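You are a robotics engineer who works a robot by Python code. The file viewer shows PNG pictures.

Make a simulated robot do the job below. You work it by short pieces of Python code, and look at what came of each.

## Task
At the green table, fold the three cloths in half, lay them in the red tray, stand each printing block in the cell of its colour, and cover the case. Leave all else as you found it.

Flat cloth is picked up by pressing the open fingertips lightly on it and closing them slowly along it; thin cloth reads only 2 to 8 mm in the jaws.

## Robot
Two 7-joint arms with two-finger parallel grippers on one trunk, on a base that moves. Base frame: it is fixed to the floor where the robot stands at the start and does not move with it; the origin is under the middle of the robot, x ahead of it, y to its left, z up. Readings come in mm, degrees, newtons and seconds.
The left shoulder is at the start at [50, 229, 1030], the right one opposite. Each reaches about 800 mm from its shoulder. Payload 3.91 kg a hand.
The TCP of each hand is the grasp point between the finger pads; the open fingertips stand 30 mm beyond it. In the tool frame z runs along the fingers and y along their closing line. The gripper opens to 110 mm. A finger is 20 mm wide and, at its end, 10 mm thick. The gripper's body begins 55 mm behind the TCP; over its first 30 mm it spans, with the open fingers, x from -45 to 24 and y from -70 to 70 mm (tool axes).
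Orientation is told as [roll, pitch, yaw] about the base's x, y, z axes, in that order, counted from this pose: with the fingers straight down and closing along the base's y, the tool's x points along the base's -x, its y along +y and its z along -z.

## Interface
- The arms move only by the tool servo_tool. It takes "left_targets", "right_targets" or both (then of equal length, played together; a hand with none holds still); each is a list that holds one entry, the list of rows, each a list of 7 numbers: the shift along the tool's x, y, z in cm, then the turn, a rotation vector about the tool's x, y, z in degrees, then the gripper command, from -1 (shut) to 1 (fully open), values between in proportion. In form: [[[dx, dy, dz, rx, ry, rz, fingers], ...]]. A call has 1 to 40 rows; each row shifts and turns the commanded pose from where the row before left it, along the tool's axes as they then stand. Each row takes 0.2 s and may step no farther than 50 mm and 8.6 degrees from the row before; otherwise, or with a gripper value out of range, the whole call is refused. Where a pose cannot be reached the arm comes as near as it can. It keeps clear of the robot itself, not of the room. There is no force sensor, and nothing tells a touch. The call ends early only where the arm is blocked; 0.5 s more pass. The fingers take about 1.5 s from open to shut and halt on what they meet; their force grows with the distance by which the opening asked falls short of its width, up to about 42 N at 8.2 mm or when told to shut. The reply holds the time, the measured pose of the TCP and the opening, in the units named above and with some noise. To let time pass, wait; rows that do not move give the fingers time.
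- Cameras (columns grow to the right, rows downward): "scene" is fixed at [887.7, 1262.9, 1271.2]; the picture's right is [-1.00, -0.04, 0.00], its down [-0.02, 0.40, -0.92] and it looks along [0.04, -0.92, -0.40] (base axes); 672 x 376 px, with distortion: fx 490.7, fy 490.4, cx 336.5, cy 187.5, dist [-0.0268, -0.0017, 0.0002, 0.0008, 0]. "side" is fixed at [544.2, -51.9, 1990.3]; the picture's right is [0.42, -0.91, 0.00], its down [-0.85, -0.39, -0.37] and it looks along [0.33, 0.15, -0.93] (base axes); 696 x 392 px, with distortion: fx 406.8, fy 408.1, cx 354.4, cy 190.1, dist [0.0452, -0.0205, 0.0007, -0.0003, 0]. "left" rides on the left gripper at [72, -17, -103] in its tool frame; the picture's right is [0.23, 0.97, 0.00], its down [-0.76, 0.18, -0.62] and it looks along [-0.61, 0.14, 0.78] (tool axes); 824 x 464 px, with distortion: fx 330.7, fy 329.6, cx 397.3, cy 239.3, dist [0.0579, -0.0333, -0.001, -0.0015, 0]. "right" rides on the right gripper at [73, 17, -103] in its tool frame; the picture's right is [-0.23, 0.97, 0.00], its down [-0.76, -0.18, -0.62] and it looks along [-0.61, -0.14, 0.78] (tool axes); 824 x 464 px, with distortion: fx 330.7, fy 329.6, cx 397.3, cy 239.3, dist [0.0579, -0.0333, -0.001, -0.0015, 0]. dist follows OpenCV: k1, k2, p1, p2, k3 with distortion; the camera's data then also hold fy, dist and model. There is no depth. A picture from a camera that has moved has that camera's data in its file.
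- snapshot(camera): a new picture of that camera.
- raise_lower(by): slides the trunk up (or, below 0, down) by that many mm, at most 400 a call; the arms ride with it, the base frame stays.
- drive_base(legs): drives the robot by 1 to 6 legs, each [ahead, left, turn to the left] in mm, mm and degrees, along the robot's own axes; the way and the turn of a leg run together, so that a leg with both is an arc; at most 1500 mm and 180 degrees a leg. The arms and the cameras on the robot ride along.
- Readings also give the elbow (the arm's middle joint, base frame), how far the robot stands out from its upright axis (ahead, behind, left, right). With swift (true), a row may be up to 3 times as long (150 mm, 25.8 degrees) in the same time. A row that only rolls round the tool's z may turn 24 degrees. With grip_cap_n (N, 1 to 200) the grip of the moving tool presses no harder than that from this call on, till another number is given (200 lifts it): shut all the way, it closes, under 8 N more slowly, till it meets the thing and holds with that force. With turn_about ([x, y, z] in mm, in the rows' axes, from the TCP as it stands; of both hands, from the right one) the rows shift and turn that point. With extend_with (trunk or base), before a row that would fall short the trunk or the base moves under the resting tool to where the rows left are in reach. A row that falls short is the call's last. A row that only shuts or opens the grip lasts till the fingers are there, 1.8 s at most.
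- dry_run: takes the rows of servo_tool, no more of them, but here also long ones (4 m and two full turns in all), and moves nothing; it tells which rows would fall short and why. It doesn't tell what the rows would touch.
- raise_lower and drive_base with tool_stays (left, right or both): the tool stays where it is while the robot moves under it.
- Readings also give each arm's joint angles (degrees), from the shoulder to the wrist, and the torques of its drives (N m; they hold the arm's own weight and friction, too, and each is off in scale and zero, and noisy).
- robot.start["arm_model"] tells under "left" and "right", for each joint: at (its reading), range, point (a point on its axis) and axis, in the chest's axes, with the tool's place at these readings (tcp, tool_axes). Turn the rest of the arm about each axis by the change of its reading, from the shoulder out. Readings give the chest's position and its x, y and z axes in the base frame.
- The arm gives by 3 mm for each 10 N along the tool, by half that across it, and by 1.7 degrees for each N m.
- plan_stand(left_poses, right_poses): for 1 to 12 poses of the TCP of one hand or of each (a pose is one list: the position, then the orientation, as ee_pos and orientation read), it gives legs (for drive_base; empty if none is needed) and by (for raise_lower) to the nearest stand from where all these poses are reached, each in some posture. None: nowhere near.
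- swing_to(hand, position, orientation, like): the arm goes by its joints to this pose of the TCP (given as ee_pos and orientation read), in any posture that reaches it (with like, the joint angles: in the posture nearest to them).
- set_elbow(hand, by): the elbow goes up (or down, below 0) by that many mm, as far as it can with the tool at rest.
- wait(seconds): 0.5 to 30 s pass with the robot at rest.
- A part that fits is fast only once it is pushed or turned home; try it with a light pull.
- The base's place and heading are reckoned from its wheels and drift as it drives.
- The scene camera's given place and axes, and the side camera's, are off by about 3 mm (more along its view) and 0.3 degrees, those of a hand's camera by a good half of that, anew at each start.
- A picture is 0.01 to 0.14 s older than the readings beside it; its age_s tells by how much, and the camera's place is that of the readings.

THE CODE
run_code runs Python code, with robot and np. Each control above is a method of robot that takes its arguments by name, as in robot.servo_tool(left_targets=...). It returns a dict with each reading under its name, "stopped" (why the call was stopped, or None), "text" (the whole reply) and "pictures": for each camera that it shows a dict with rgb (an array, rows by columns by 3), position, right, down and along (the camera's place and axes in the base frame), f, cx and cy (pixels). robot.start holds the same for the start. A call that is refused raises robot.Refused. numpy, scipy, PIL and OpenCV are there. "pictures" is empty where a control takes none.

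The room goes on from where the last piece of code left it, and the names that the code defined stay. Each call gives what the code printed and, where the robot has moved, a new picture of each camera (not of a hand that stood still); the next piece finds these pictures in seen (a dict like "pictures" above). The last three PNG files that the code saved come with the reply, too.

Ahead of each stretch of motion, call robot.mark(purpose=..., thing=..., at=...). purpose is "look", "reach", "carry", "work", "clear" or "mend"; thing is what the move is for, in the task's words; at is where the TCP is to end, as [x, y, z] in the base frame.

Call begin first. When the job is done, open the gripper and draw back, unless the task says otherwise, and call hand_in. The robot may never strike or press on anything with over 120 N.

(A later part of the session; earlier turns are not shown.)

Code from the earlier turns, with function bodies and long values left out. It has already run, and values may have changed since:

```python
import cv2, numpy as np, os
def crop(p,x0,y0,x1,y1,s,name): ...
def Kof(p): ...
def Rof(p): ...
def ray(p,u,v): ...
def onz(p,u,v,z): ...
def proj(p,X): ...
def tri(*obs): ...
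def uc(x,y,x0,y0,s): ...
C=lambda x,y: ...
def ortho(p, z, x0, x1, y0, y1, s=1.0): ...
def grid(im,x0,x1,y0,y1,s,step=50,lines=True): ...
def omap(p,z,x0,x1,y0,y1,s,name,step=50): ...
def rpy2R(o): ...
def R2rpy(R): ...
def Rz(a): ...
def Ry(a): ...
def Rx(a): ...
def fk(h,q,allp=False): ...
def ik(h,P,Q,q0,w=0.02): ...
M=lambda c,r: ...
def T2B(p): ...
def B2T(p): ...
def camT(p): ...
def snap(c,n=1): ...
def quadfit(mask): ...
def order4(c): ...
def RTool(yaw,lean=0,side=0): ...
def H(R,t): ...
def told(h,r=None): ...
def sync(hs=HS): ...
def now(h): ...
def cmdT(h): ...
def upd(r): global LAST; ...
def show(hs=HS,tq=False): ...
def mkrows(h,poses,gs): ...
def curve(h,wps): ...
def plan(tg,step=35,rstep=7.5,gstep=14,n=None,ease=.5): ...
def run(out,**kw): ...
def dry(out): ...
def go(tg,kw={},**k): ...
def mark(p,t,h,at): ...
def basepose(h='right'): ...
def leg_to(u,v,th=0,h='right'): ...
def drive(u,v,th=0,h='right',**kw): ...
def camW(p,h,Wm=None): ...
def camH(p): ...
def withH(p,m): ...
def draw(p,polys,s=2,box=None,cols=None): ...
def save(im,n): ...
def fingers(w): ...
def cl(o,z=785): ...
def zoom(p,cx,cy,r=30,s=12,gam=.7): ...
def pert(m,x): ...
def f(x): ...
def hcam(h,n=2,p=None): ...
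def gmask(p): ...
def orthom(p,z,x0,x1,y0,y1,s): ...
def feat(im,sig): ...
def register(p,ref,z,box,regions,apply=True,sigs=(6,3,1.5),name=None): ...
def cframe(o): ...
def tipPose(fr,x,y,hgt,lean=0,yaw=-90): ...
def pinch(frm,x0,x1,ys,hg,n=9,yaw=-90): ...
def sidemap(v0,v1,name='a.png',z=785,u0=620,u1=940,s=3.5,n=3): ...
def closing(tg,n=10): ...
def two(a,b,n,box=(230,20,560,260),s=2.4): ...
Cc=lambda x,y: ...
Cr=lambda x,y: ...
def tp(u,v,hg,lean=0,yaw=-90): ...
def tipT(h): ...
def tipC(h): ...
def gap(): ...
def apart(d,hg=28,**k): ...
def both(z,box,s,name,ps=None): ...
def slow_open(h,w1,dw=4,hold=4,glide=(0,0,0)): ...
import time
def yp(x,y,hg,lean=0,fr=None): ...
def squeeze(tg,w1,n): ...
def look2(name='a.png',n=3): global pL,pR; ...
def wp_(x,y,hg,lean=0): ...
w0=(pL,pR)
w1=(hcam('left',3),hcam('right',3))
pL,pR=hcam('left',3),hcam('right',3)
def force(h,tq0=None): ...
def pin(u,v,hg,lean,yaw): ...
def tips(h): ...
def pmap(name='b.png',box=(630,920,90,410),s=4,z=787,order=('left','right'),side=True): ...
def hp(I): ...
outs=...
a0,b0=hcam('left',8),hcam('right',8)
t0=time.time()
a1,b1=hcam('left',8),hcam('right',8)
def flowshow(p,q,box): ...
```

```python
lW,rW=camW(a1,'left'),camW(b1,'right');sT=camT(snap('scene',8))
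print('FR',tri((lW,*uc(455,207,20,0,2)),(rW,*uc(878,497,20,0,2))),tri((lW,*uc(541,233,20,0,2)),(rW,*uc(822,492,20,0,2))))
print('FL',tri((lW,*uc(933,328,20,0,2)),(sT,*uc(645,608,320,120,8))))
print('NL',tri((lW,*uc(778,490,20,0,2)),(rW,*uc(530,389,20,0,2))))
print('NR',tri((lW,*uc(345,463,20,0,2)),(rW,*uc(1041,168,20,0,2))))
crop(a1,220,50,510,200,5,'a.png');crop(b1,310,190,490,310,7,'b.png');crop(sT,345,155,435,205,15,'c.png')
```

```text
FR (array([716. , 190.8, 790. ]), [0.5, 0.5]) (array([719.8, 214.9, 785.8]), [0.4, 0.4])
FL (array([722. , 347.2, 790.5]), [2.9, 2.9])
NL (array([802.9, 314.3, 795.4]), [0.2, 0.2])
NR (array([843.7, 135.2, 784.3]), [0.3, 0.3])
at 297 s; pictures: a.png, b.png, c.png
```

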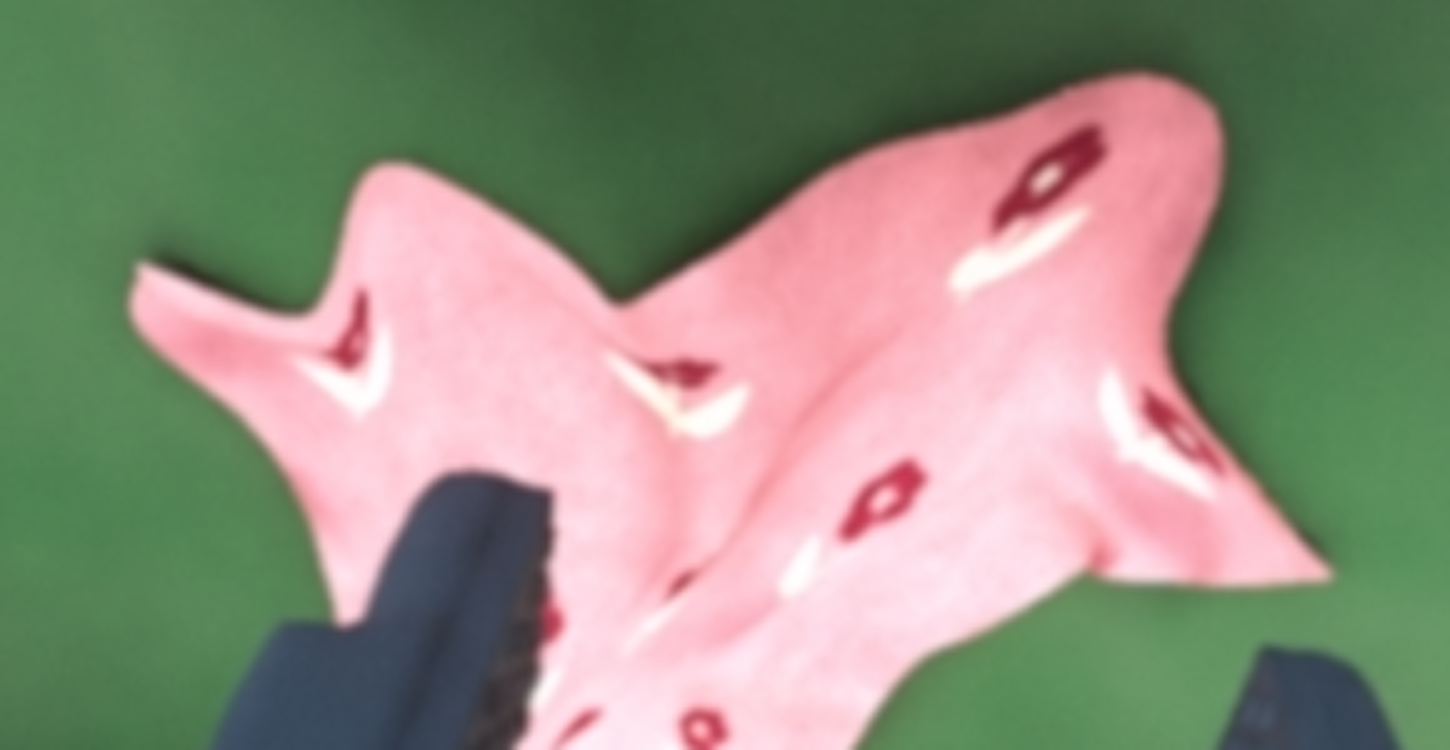

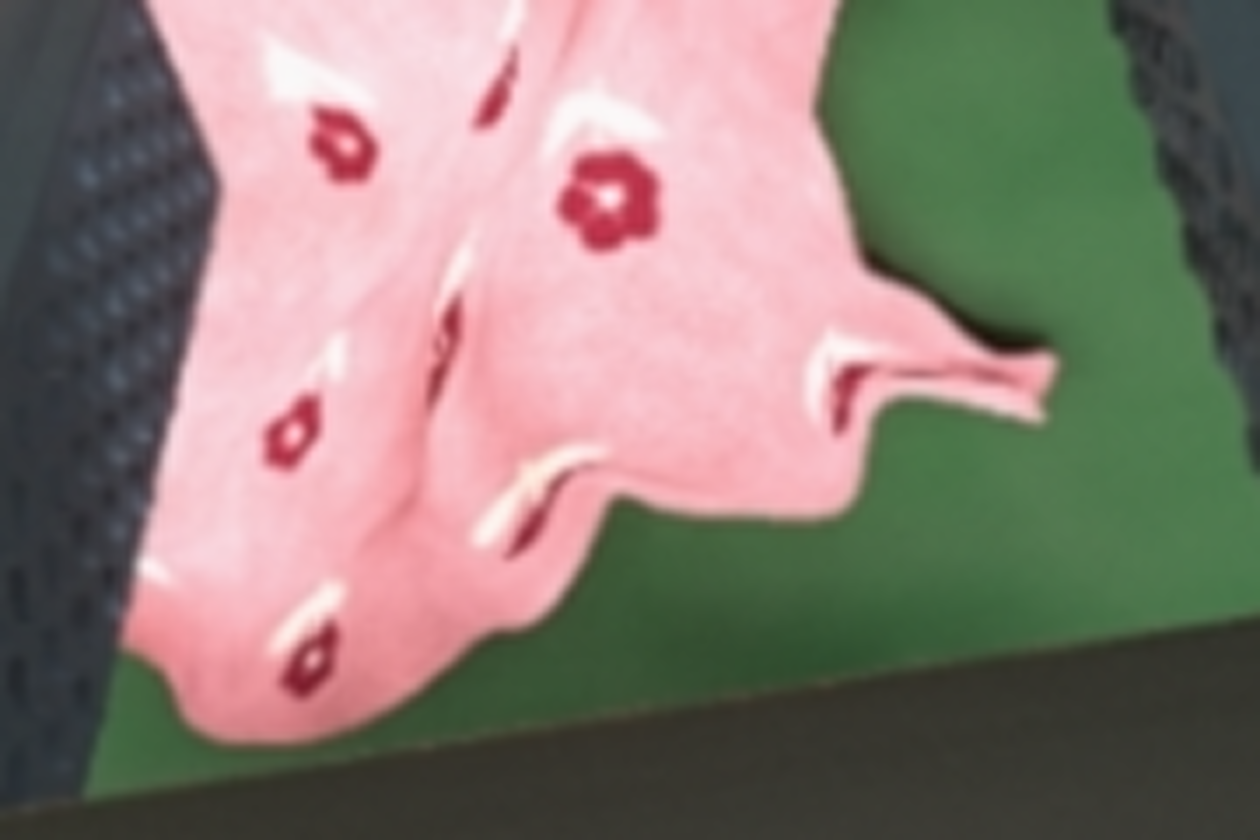

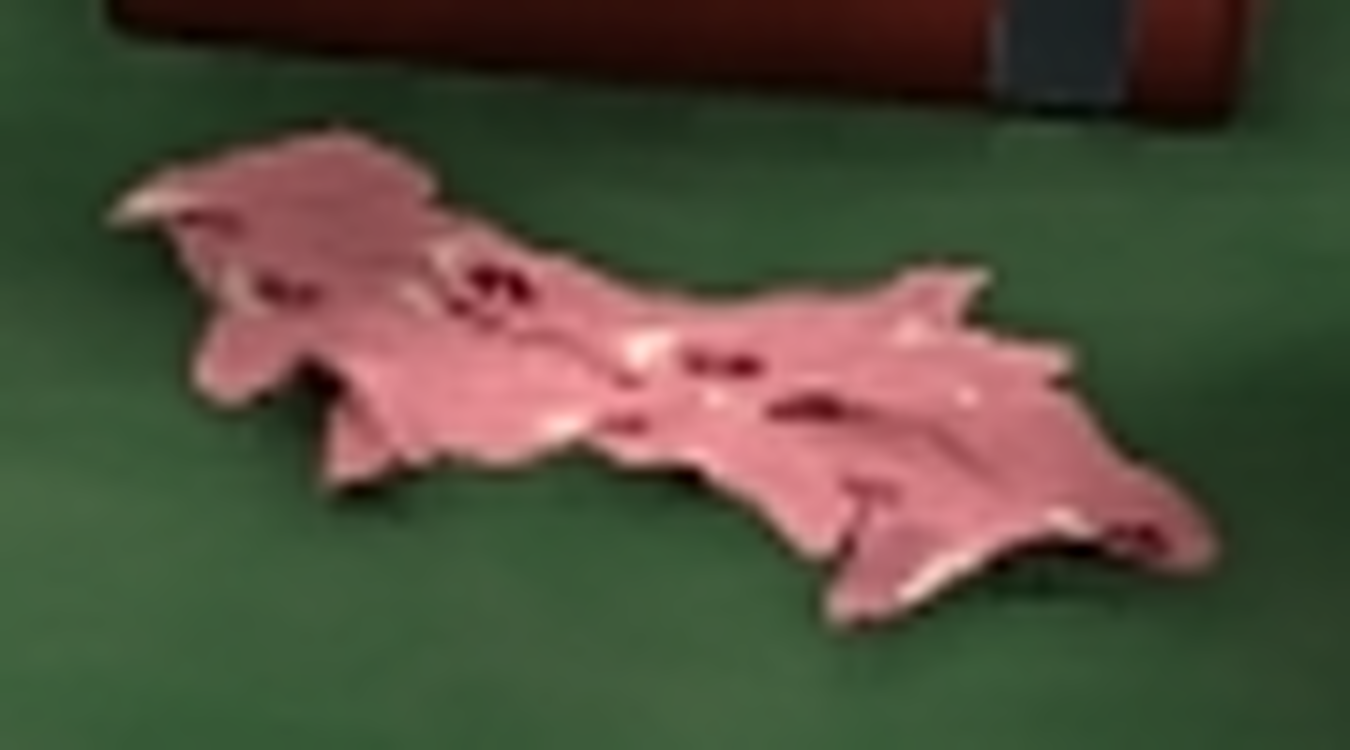

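```python
def sp(u,v,hg,side=0,yaw=-90,lean=0):
    a=yaw+90;R=Rz(a)@RTool(-90,lean,side);p=np.array([u,v,785+hg+10*abs(np.sin(np.radians(side)))]);return p-30*R[:,2],R
mark('mend','pink cloth','left',sp(718,333,2)[0])
pl=plan({'right':[(*tp(820,165,80,0,-140),40),(*sp(735,180,45,12,-100),28),(*sp(719,198,18,12,-100),27)],'left':[(*tp(705,360,80,0,-50),45),(*sp(716,345,45,-2,-100),36),(*sp(718,333,18,-2,-100),34)]},step=30)
r=dry(pl)
if 'every row' in r['text']:
    run(pl);show(tq=True);look2();pmap(box=(650,800,160,380),s=6,z=788,order=('right','left'))
```

```text
17 rows: every row is in reach
left T [718.6 334.9 833.5] rpy [   0.1   -2.  -100.1] lag [0.5 0.8 0.2] w 34.0 q [ 77.3  33.8 -88.8 111.7  78.7 -86.6 -21.4] elb [ 642.  631. 1035.] ('tq', [12.53, -0.16, 4.81, 0.98, 0.04, -0.23, 0.18])
right T [718.3 192.8 834.1] rpy [  0.1  12.2 -99.8] lag [ 0.4  1.  -0.3] w 26.9 q [  72.5   34.4  -84.4  114.3 -104.8   79.7   -1.2] elb [ 634. -137. 1015.] ('tq', [9.24, 0.75, 5.01, 1.12, -0.01, -0.08, 0.08])
t 301.5 chest [ 329.2  250.4 1093.9]
at 302 s; pictures: scene, right, left, side, a.png, b.png
```

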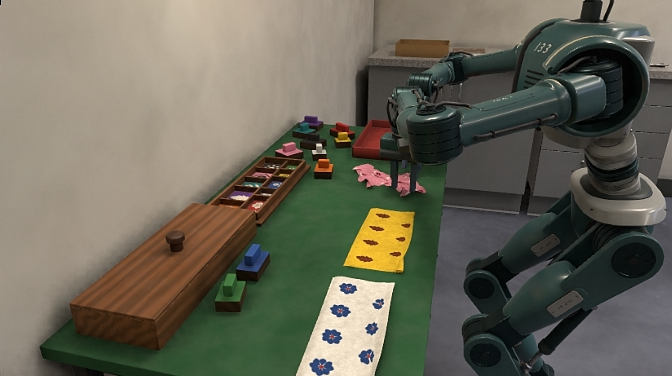

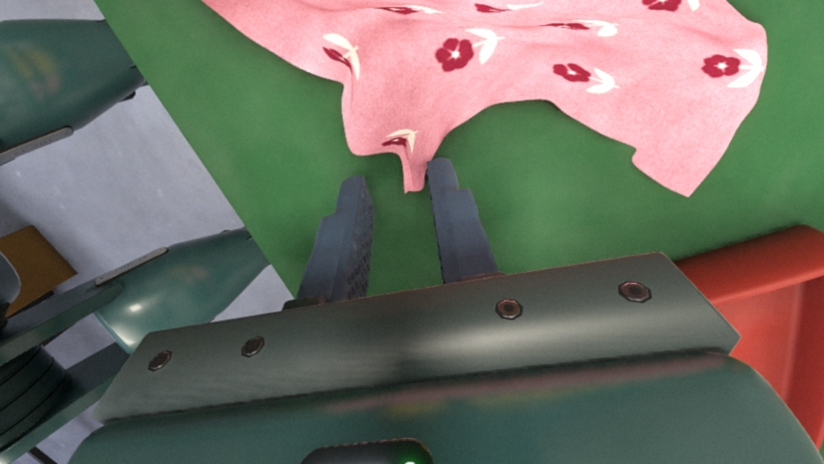

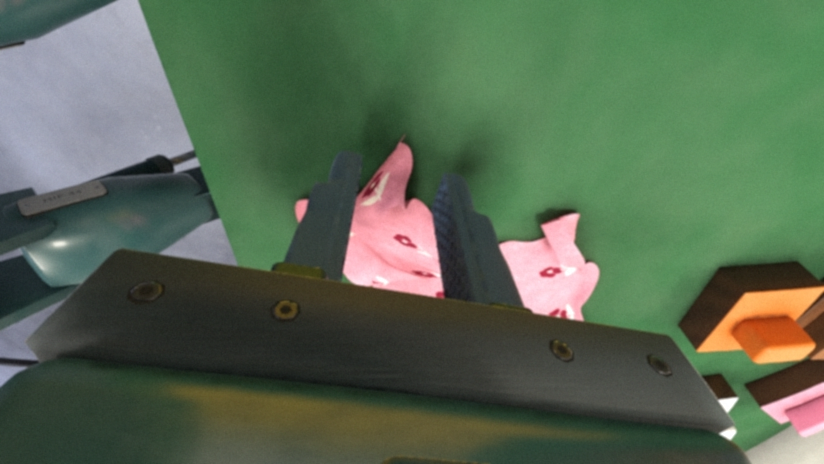

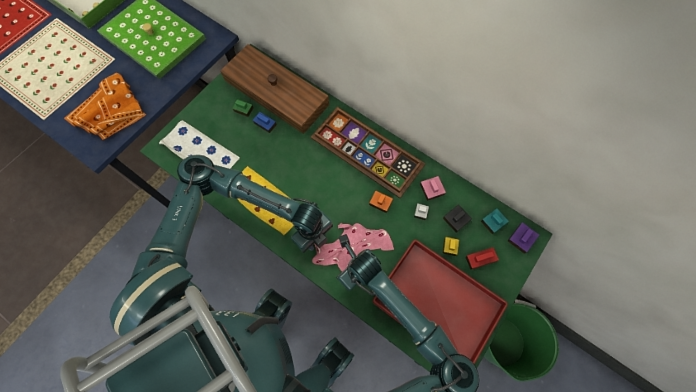

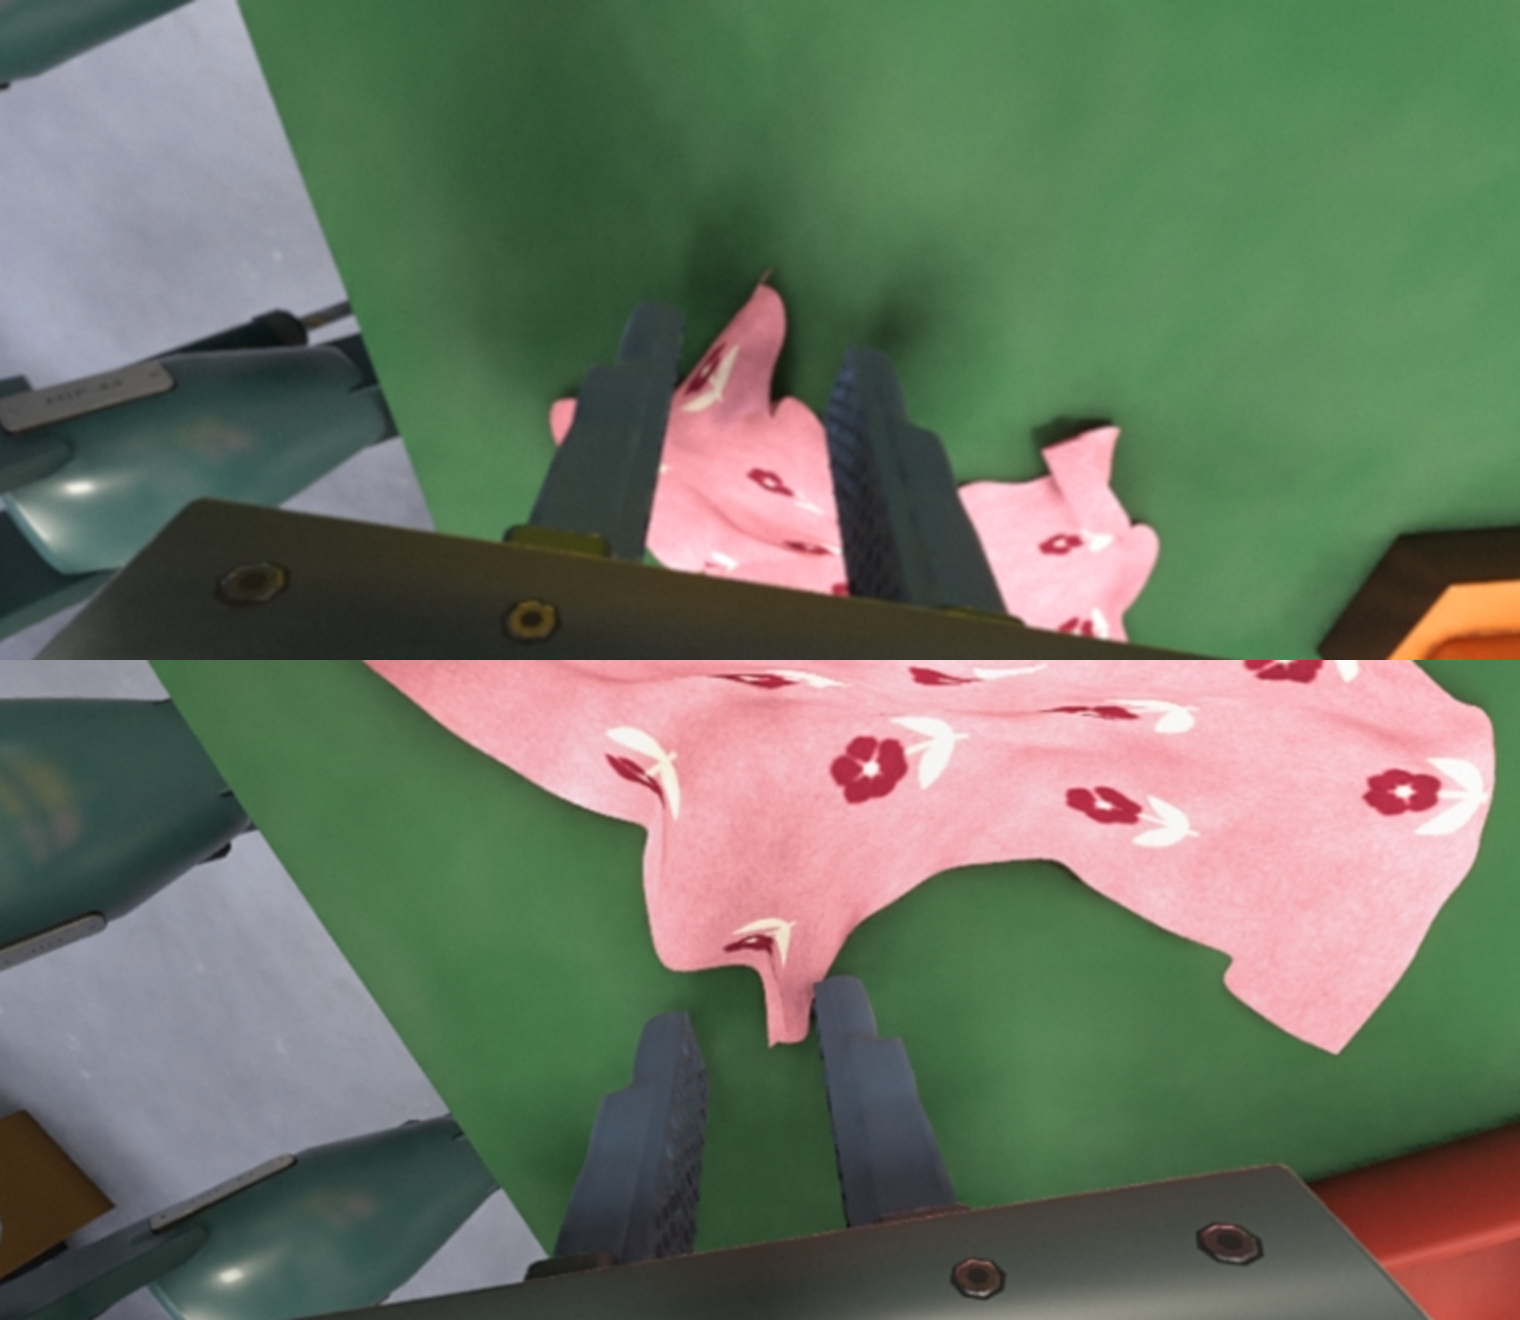

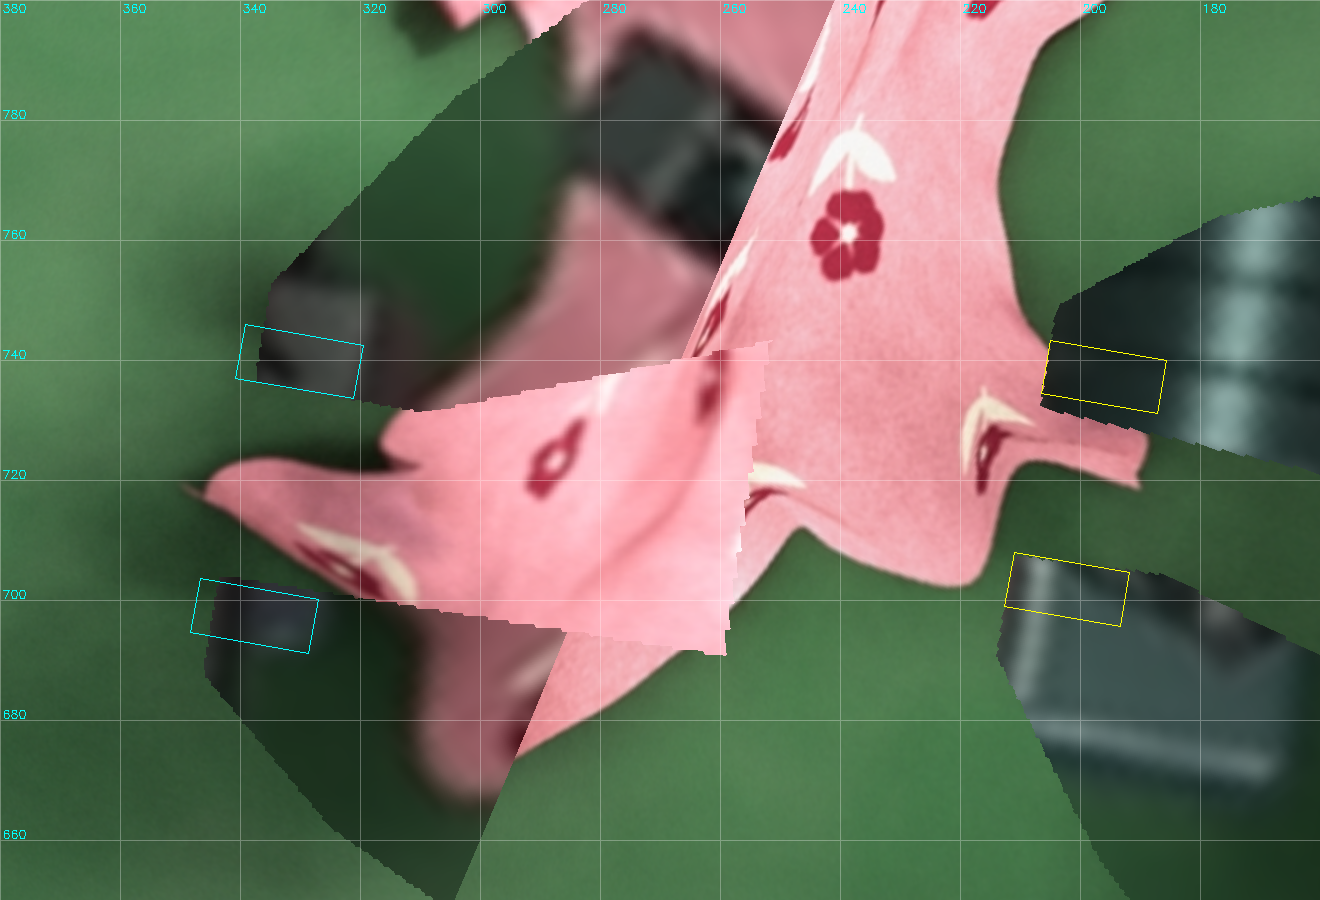

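```python
go({'right':[(*sp(724,196,1.5,12,-100),27)],'left':[(*sp(716,337,1.8,-2,-100),34)]},step=7)
closing({'right':sp(724,196,1.5,12,-100),'left':sp(716,337,1.8,-2,-100)},5);show(tq=True);look2()
```

```text
left T [716.6 338.4 817.2] rpy [   0.1   -2.  -100.1] lag [0.4 0.4 0.1] w 1.8 q [ 75.6  34.3 -89.9 111.6  76.7 -85.1 -21.8] elb [ 638.  634. 1028.] ('tq', [12.65, -0.46, 5.21, 1.99, -0.04, -0.22, 0.36])
right T [722.9 190.6 817.8] rpy [  0.1  12.1 -99.8] lag [-0.1  0.8 -0.1] w 1.6 q [  71.    34.4  -85.4  112.5 -106.4   78.1   -2.7] elb [ 632. -137. 1008.] ('tq', [9.24, 0.06, 5.01, 1.41, 0.01, -0.1, 0.06])
t 309.5 chest [ 329.2  250.4 1093.9]
at 310 s; pictures: scene, right, left, side, a.png
```

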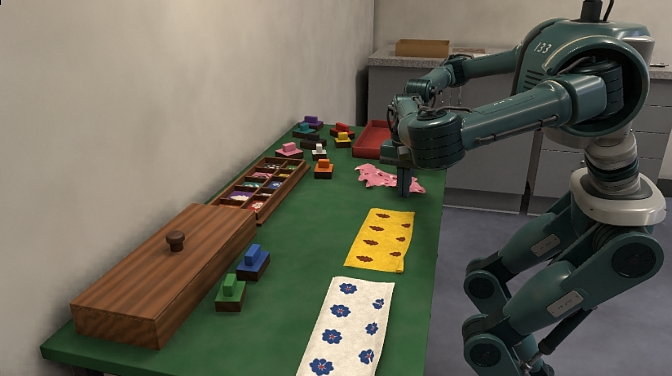

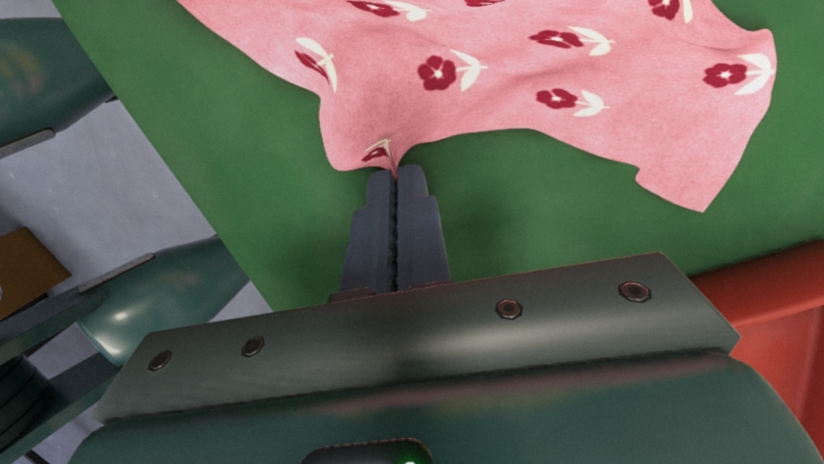

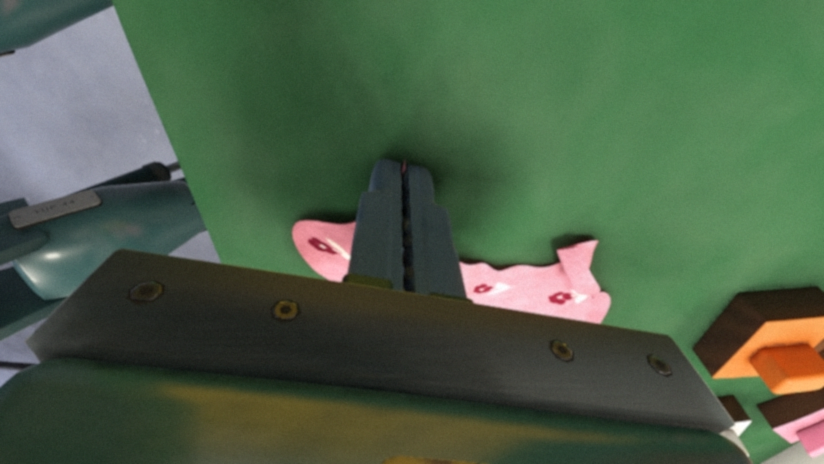

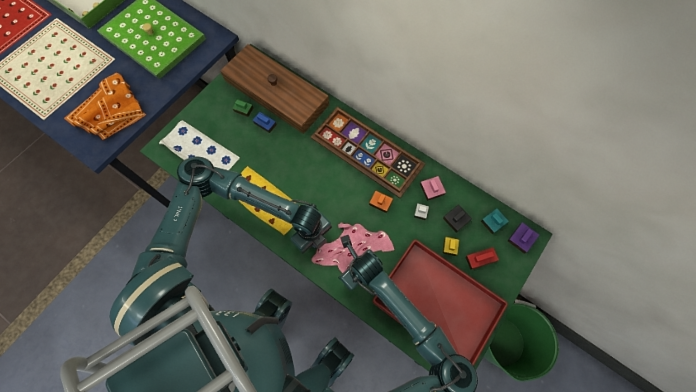

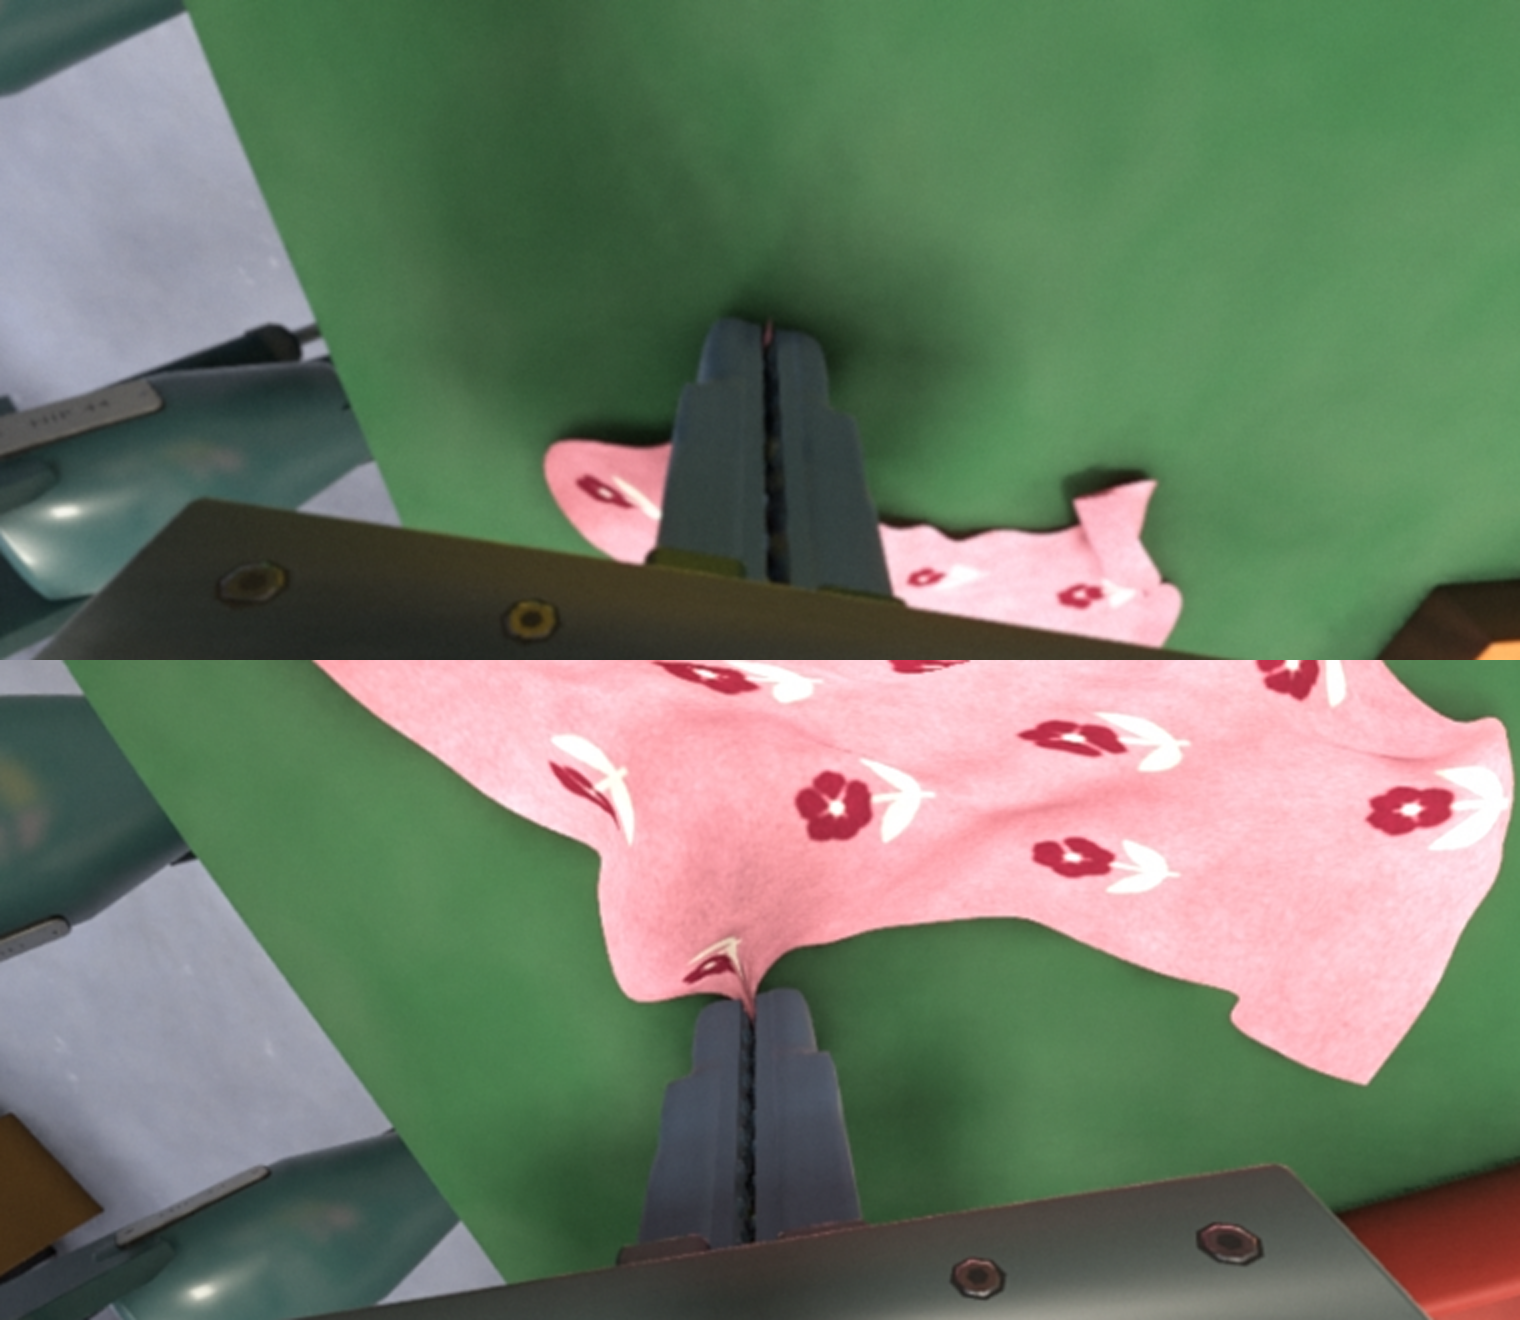

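```python
b0=pR;t0=time.time();upd(robot.wait(seconds=20));print('wall',time.time()-t0);look2()
save(np.vstack([cv2.resize(p['rgb'][:230,130:800],None,fx=2.2,fy=2.2,interpolation=cv2.INTER_CUBIC) for p in (b0,pR)]),'a.png');pmap()
```

```text
wall 44.3583881855011
at 330 s; pictures: scene, side, a.png, b.png
```

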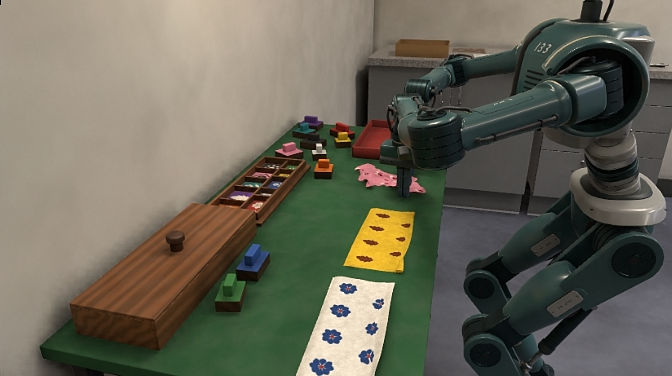

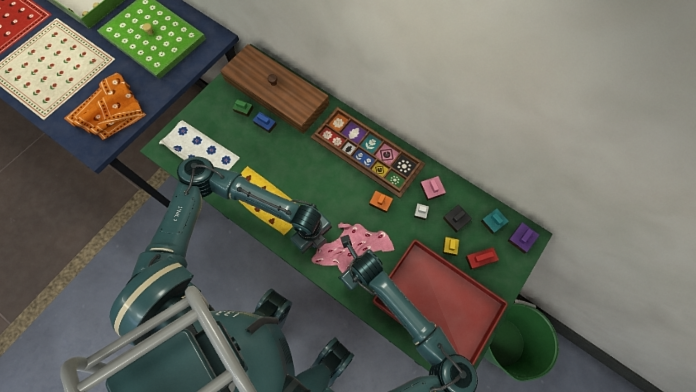

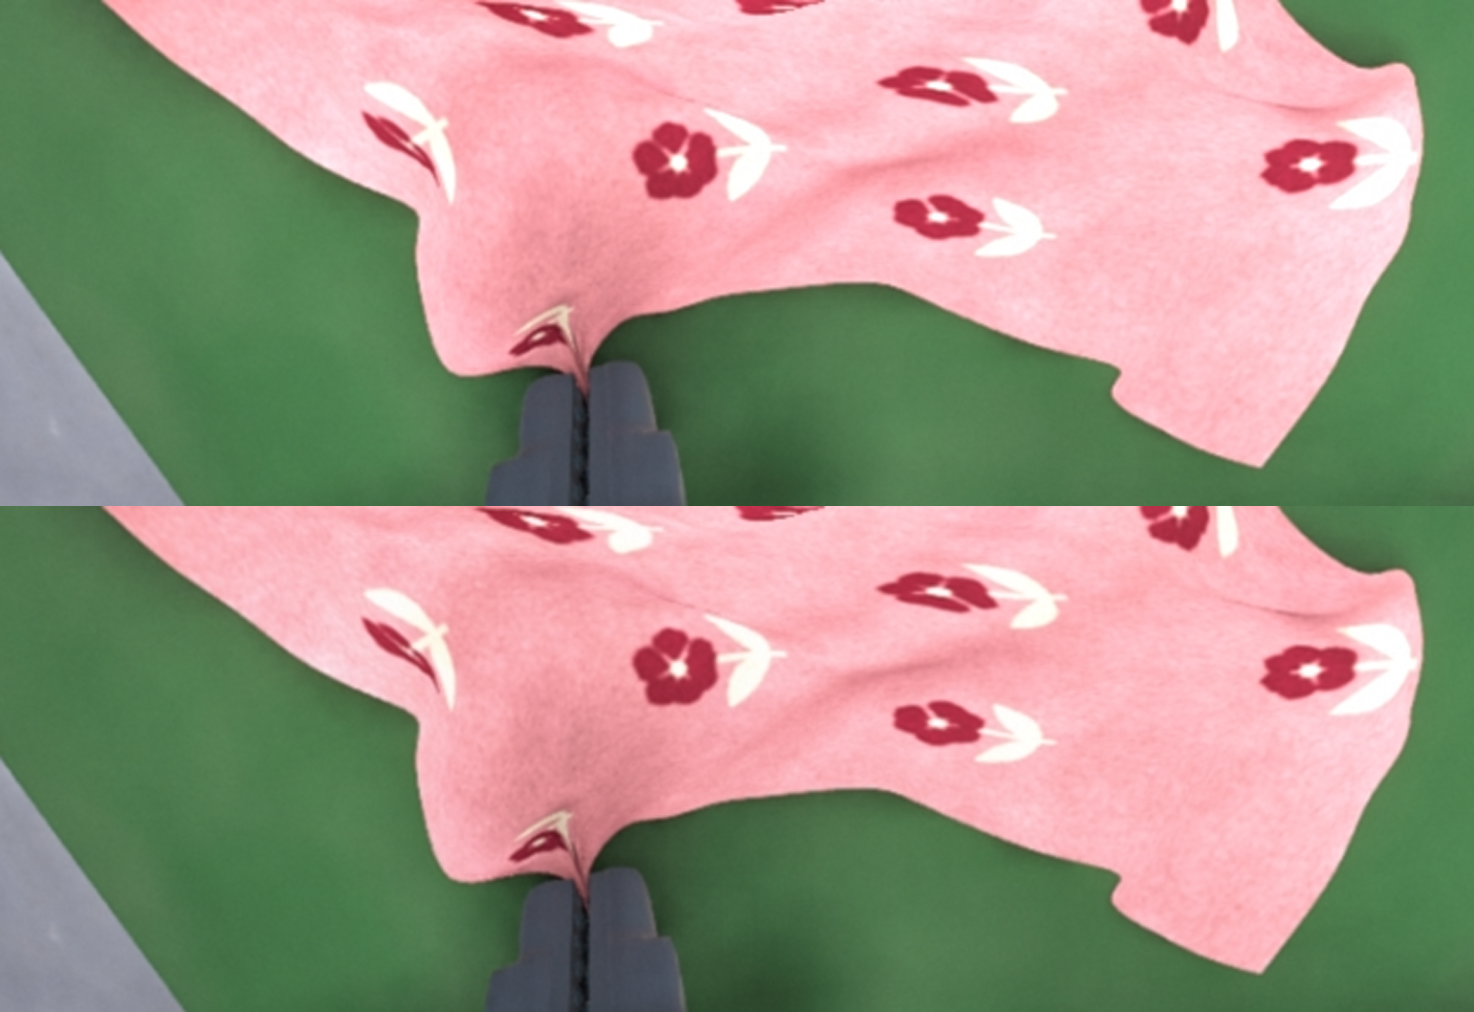

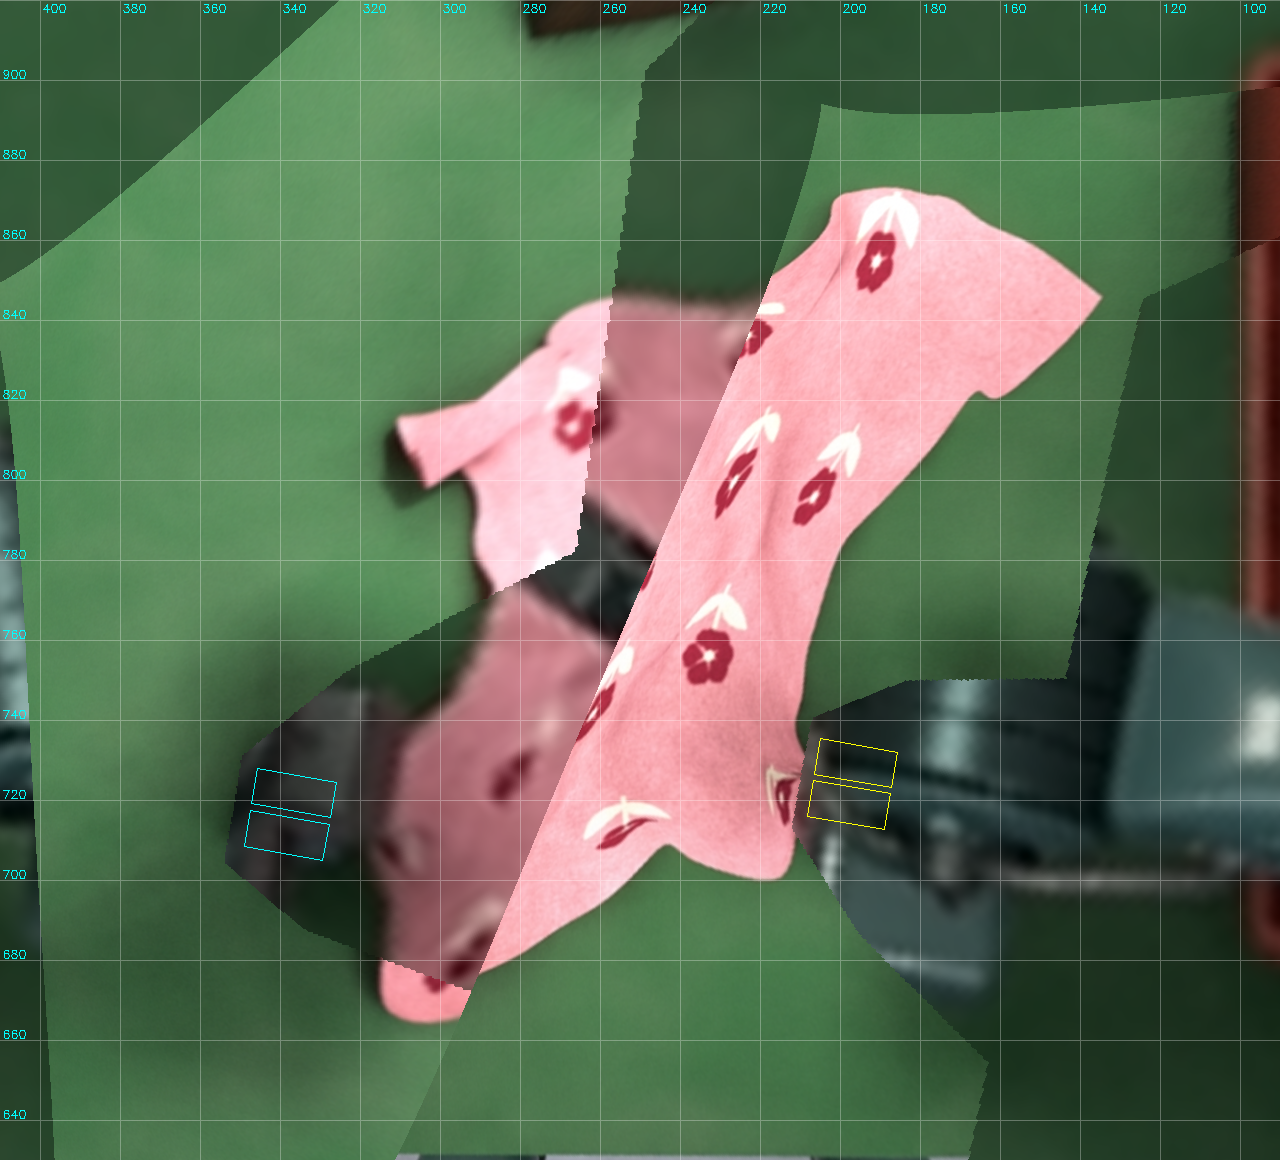

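```python
mark('mend','pink cloth','left',tp(800,360,255,20)[0])
pl=plan({'right':[(*sp(735,180,50,8,-97,0),0),(*sp(780,170,150,3,-92,10),0),(*sp(800,168,255,0,-90,22),0)],'left':[(*sp(730,348,50,-2,-97,0),0),(*sp(780,358,150,0,-92,10),0),(*sp(800,360,255,0,-90,22),0)]},step=16)
r=dry(pl)
if 'every row' in r['text']:
    run(pl);show(tq=True);look2();sA=snap('scene',6);crop(sA,290,40,460,220,7,'c.png');crop(snap('side',4),270,150,430,300,7,'b.png')
```

```text
19 rows: every row is in reach
left T [ 789.3  361.  1067.8] rpy [ 22.    0.2 -90.1] lag [ 0.5  1.  -0. ] w 1.8 q [ 101.6   34.6  -75.3  107.9   84.2 -101.3  -17.7] elb [ 639.  635. 1151.] ('tq', [12.99, -1.41, 5.0, -1.23, -0.33, -0.19, 0.27])
right T [ 788.5  169.4 1067.7] rpy [ 22.    0.  -89.8] lag [-0.3  1.4 -0.1] w 1.6 q [102.9  29.  -76.8 106.1 -95.3 100.5 -14.5] elb [ 652. -112. 1160.] ('tq', [10.35, 0.73, 5.17, -1.63, -0.46, 0.19, 0.03])
t 333.8 chest [ 329.2  250.4 1092.9]
at 334 s; pictures: scene, right, left, side, a.png, c.png, b.png
```

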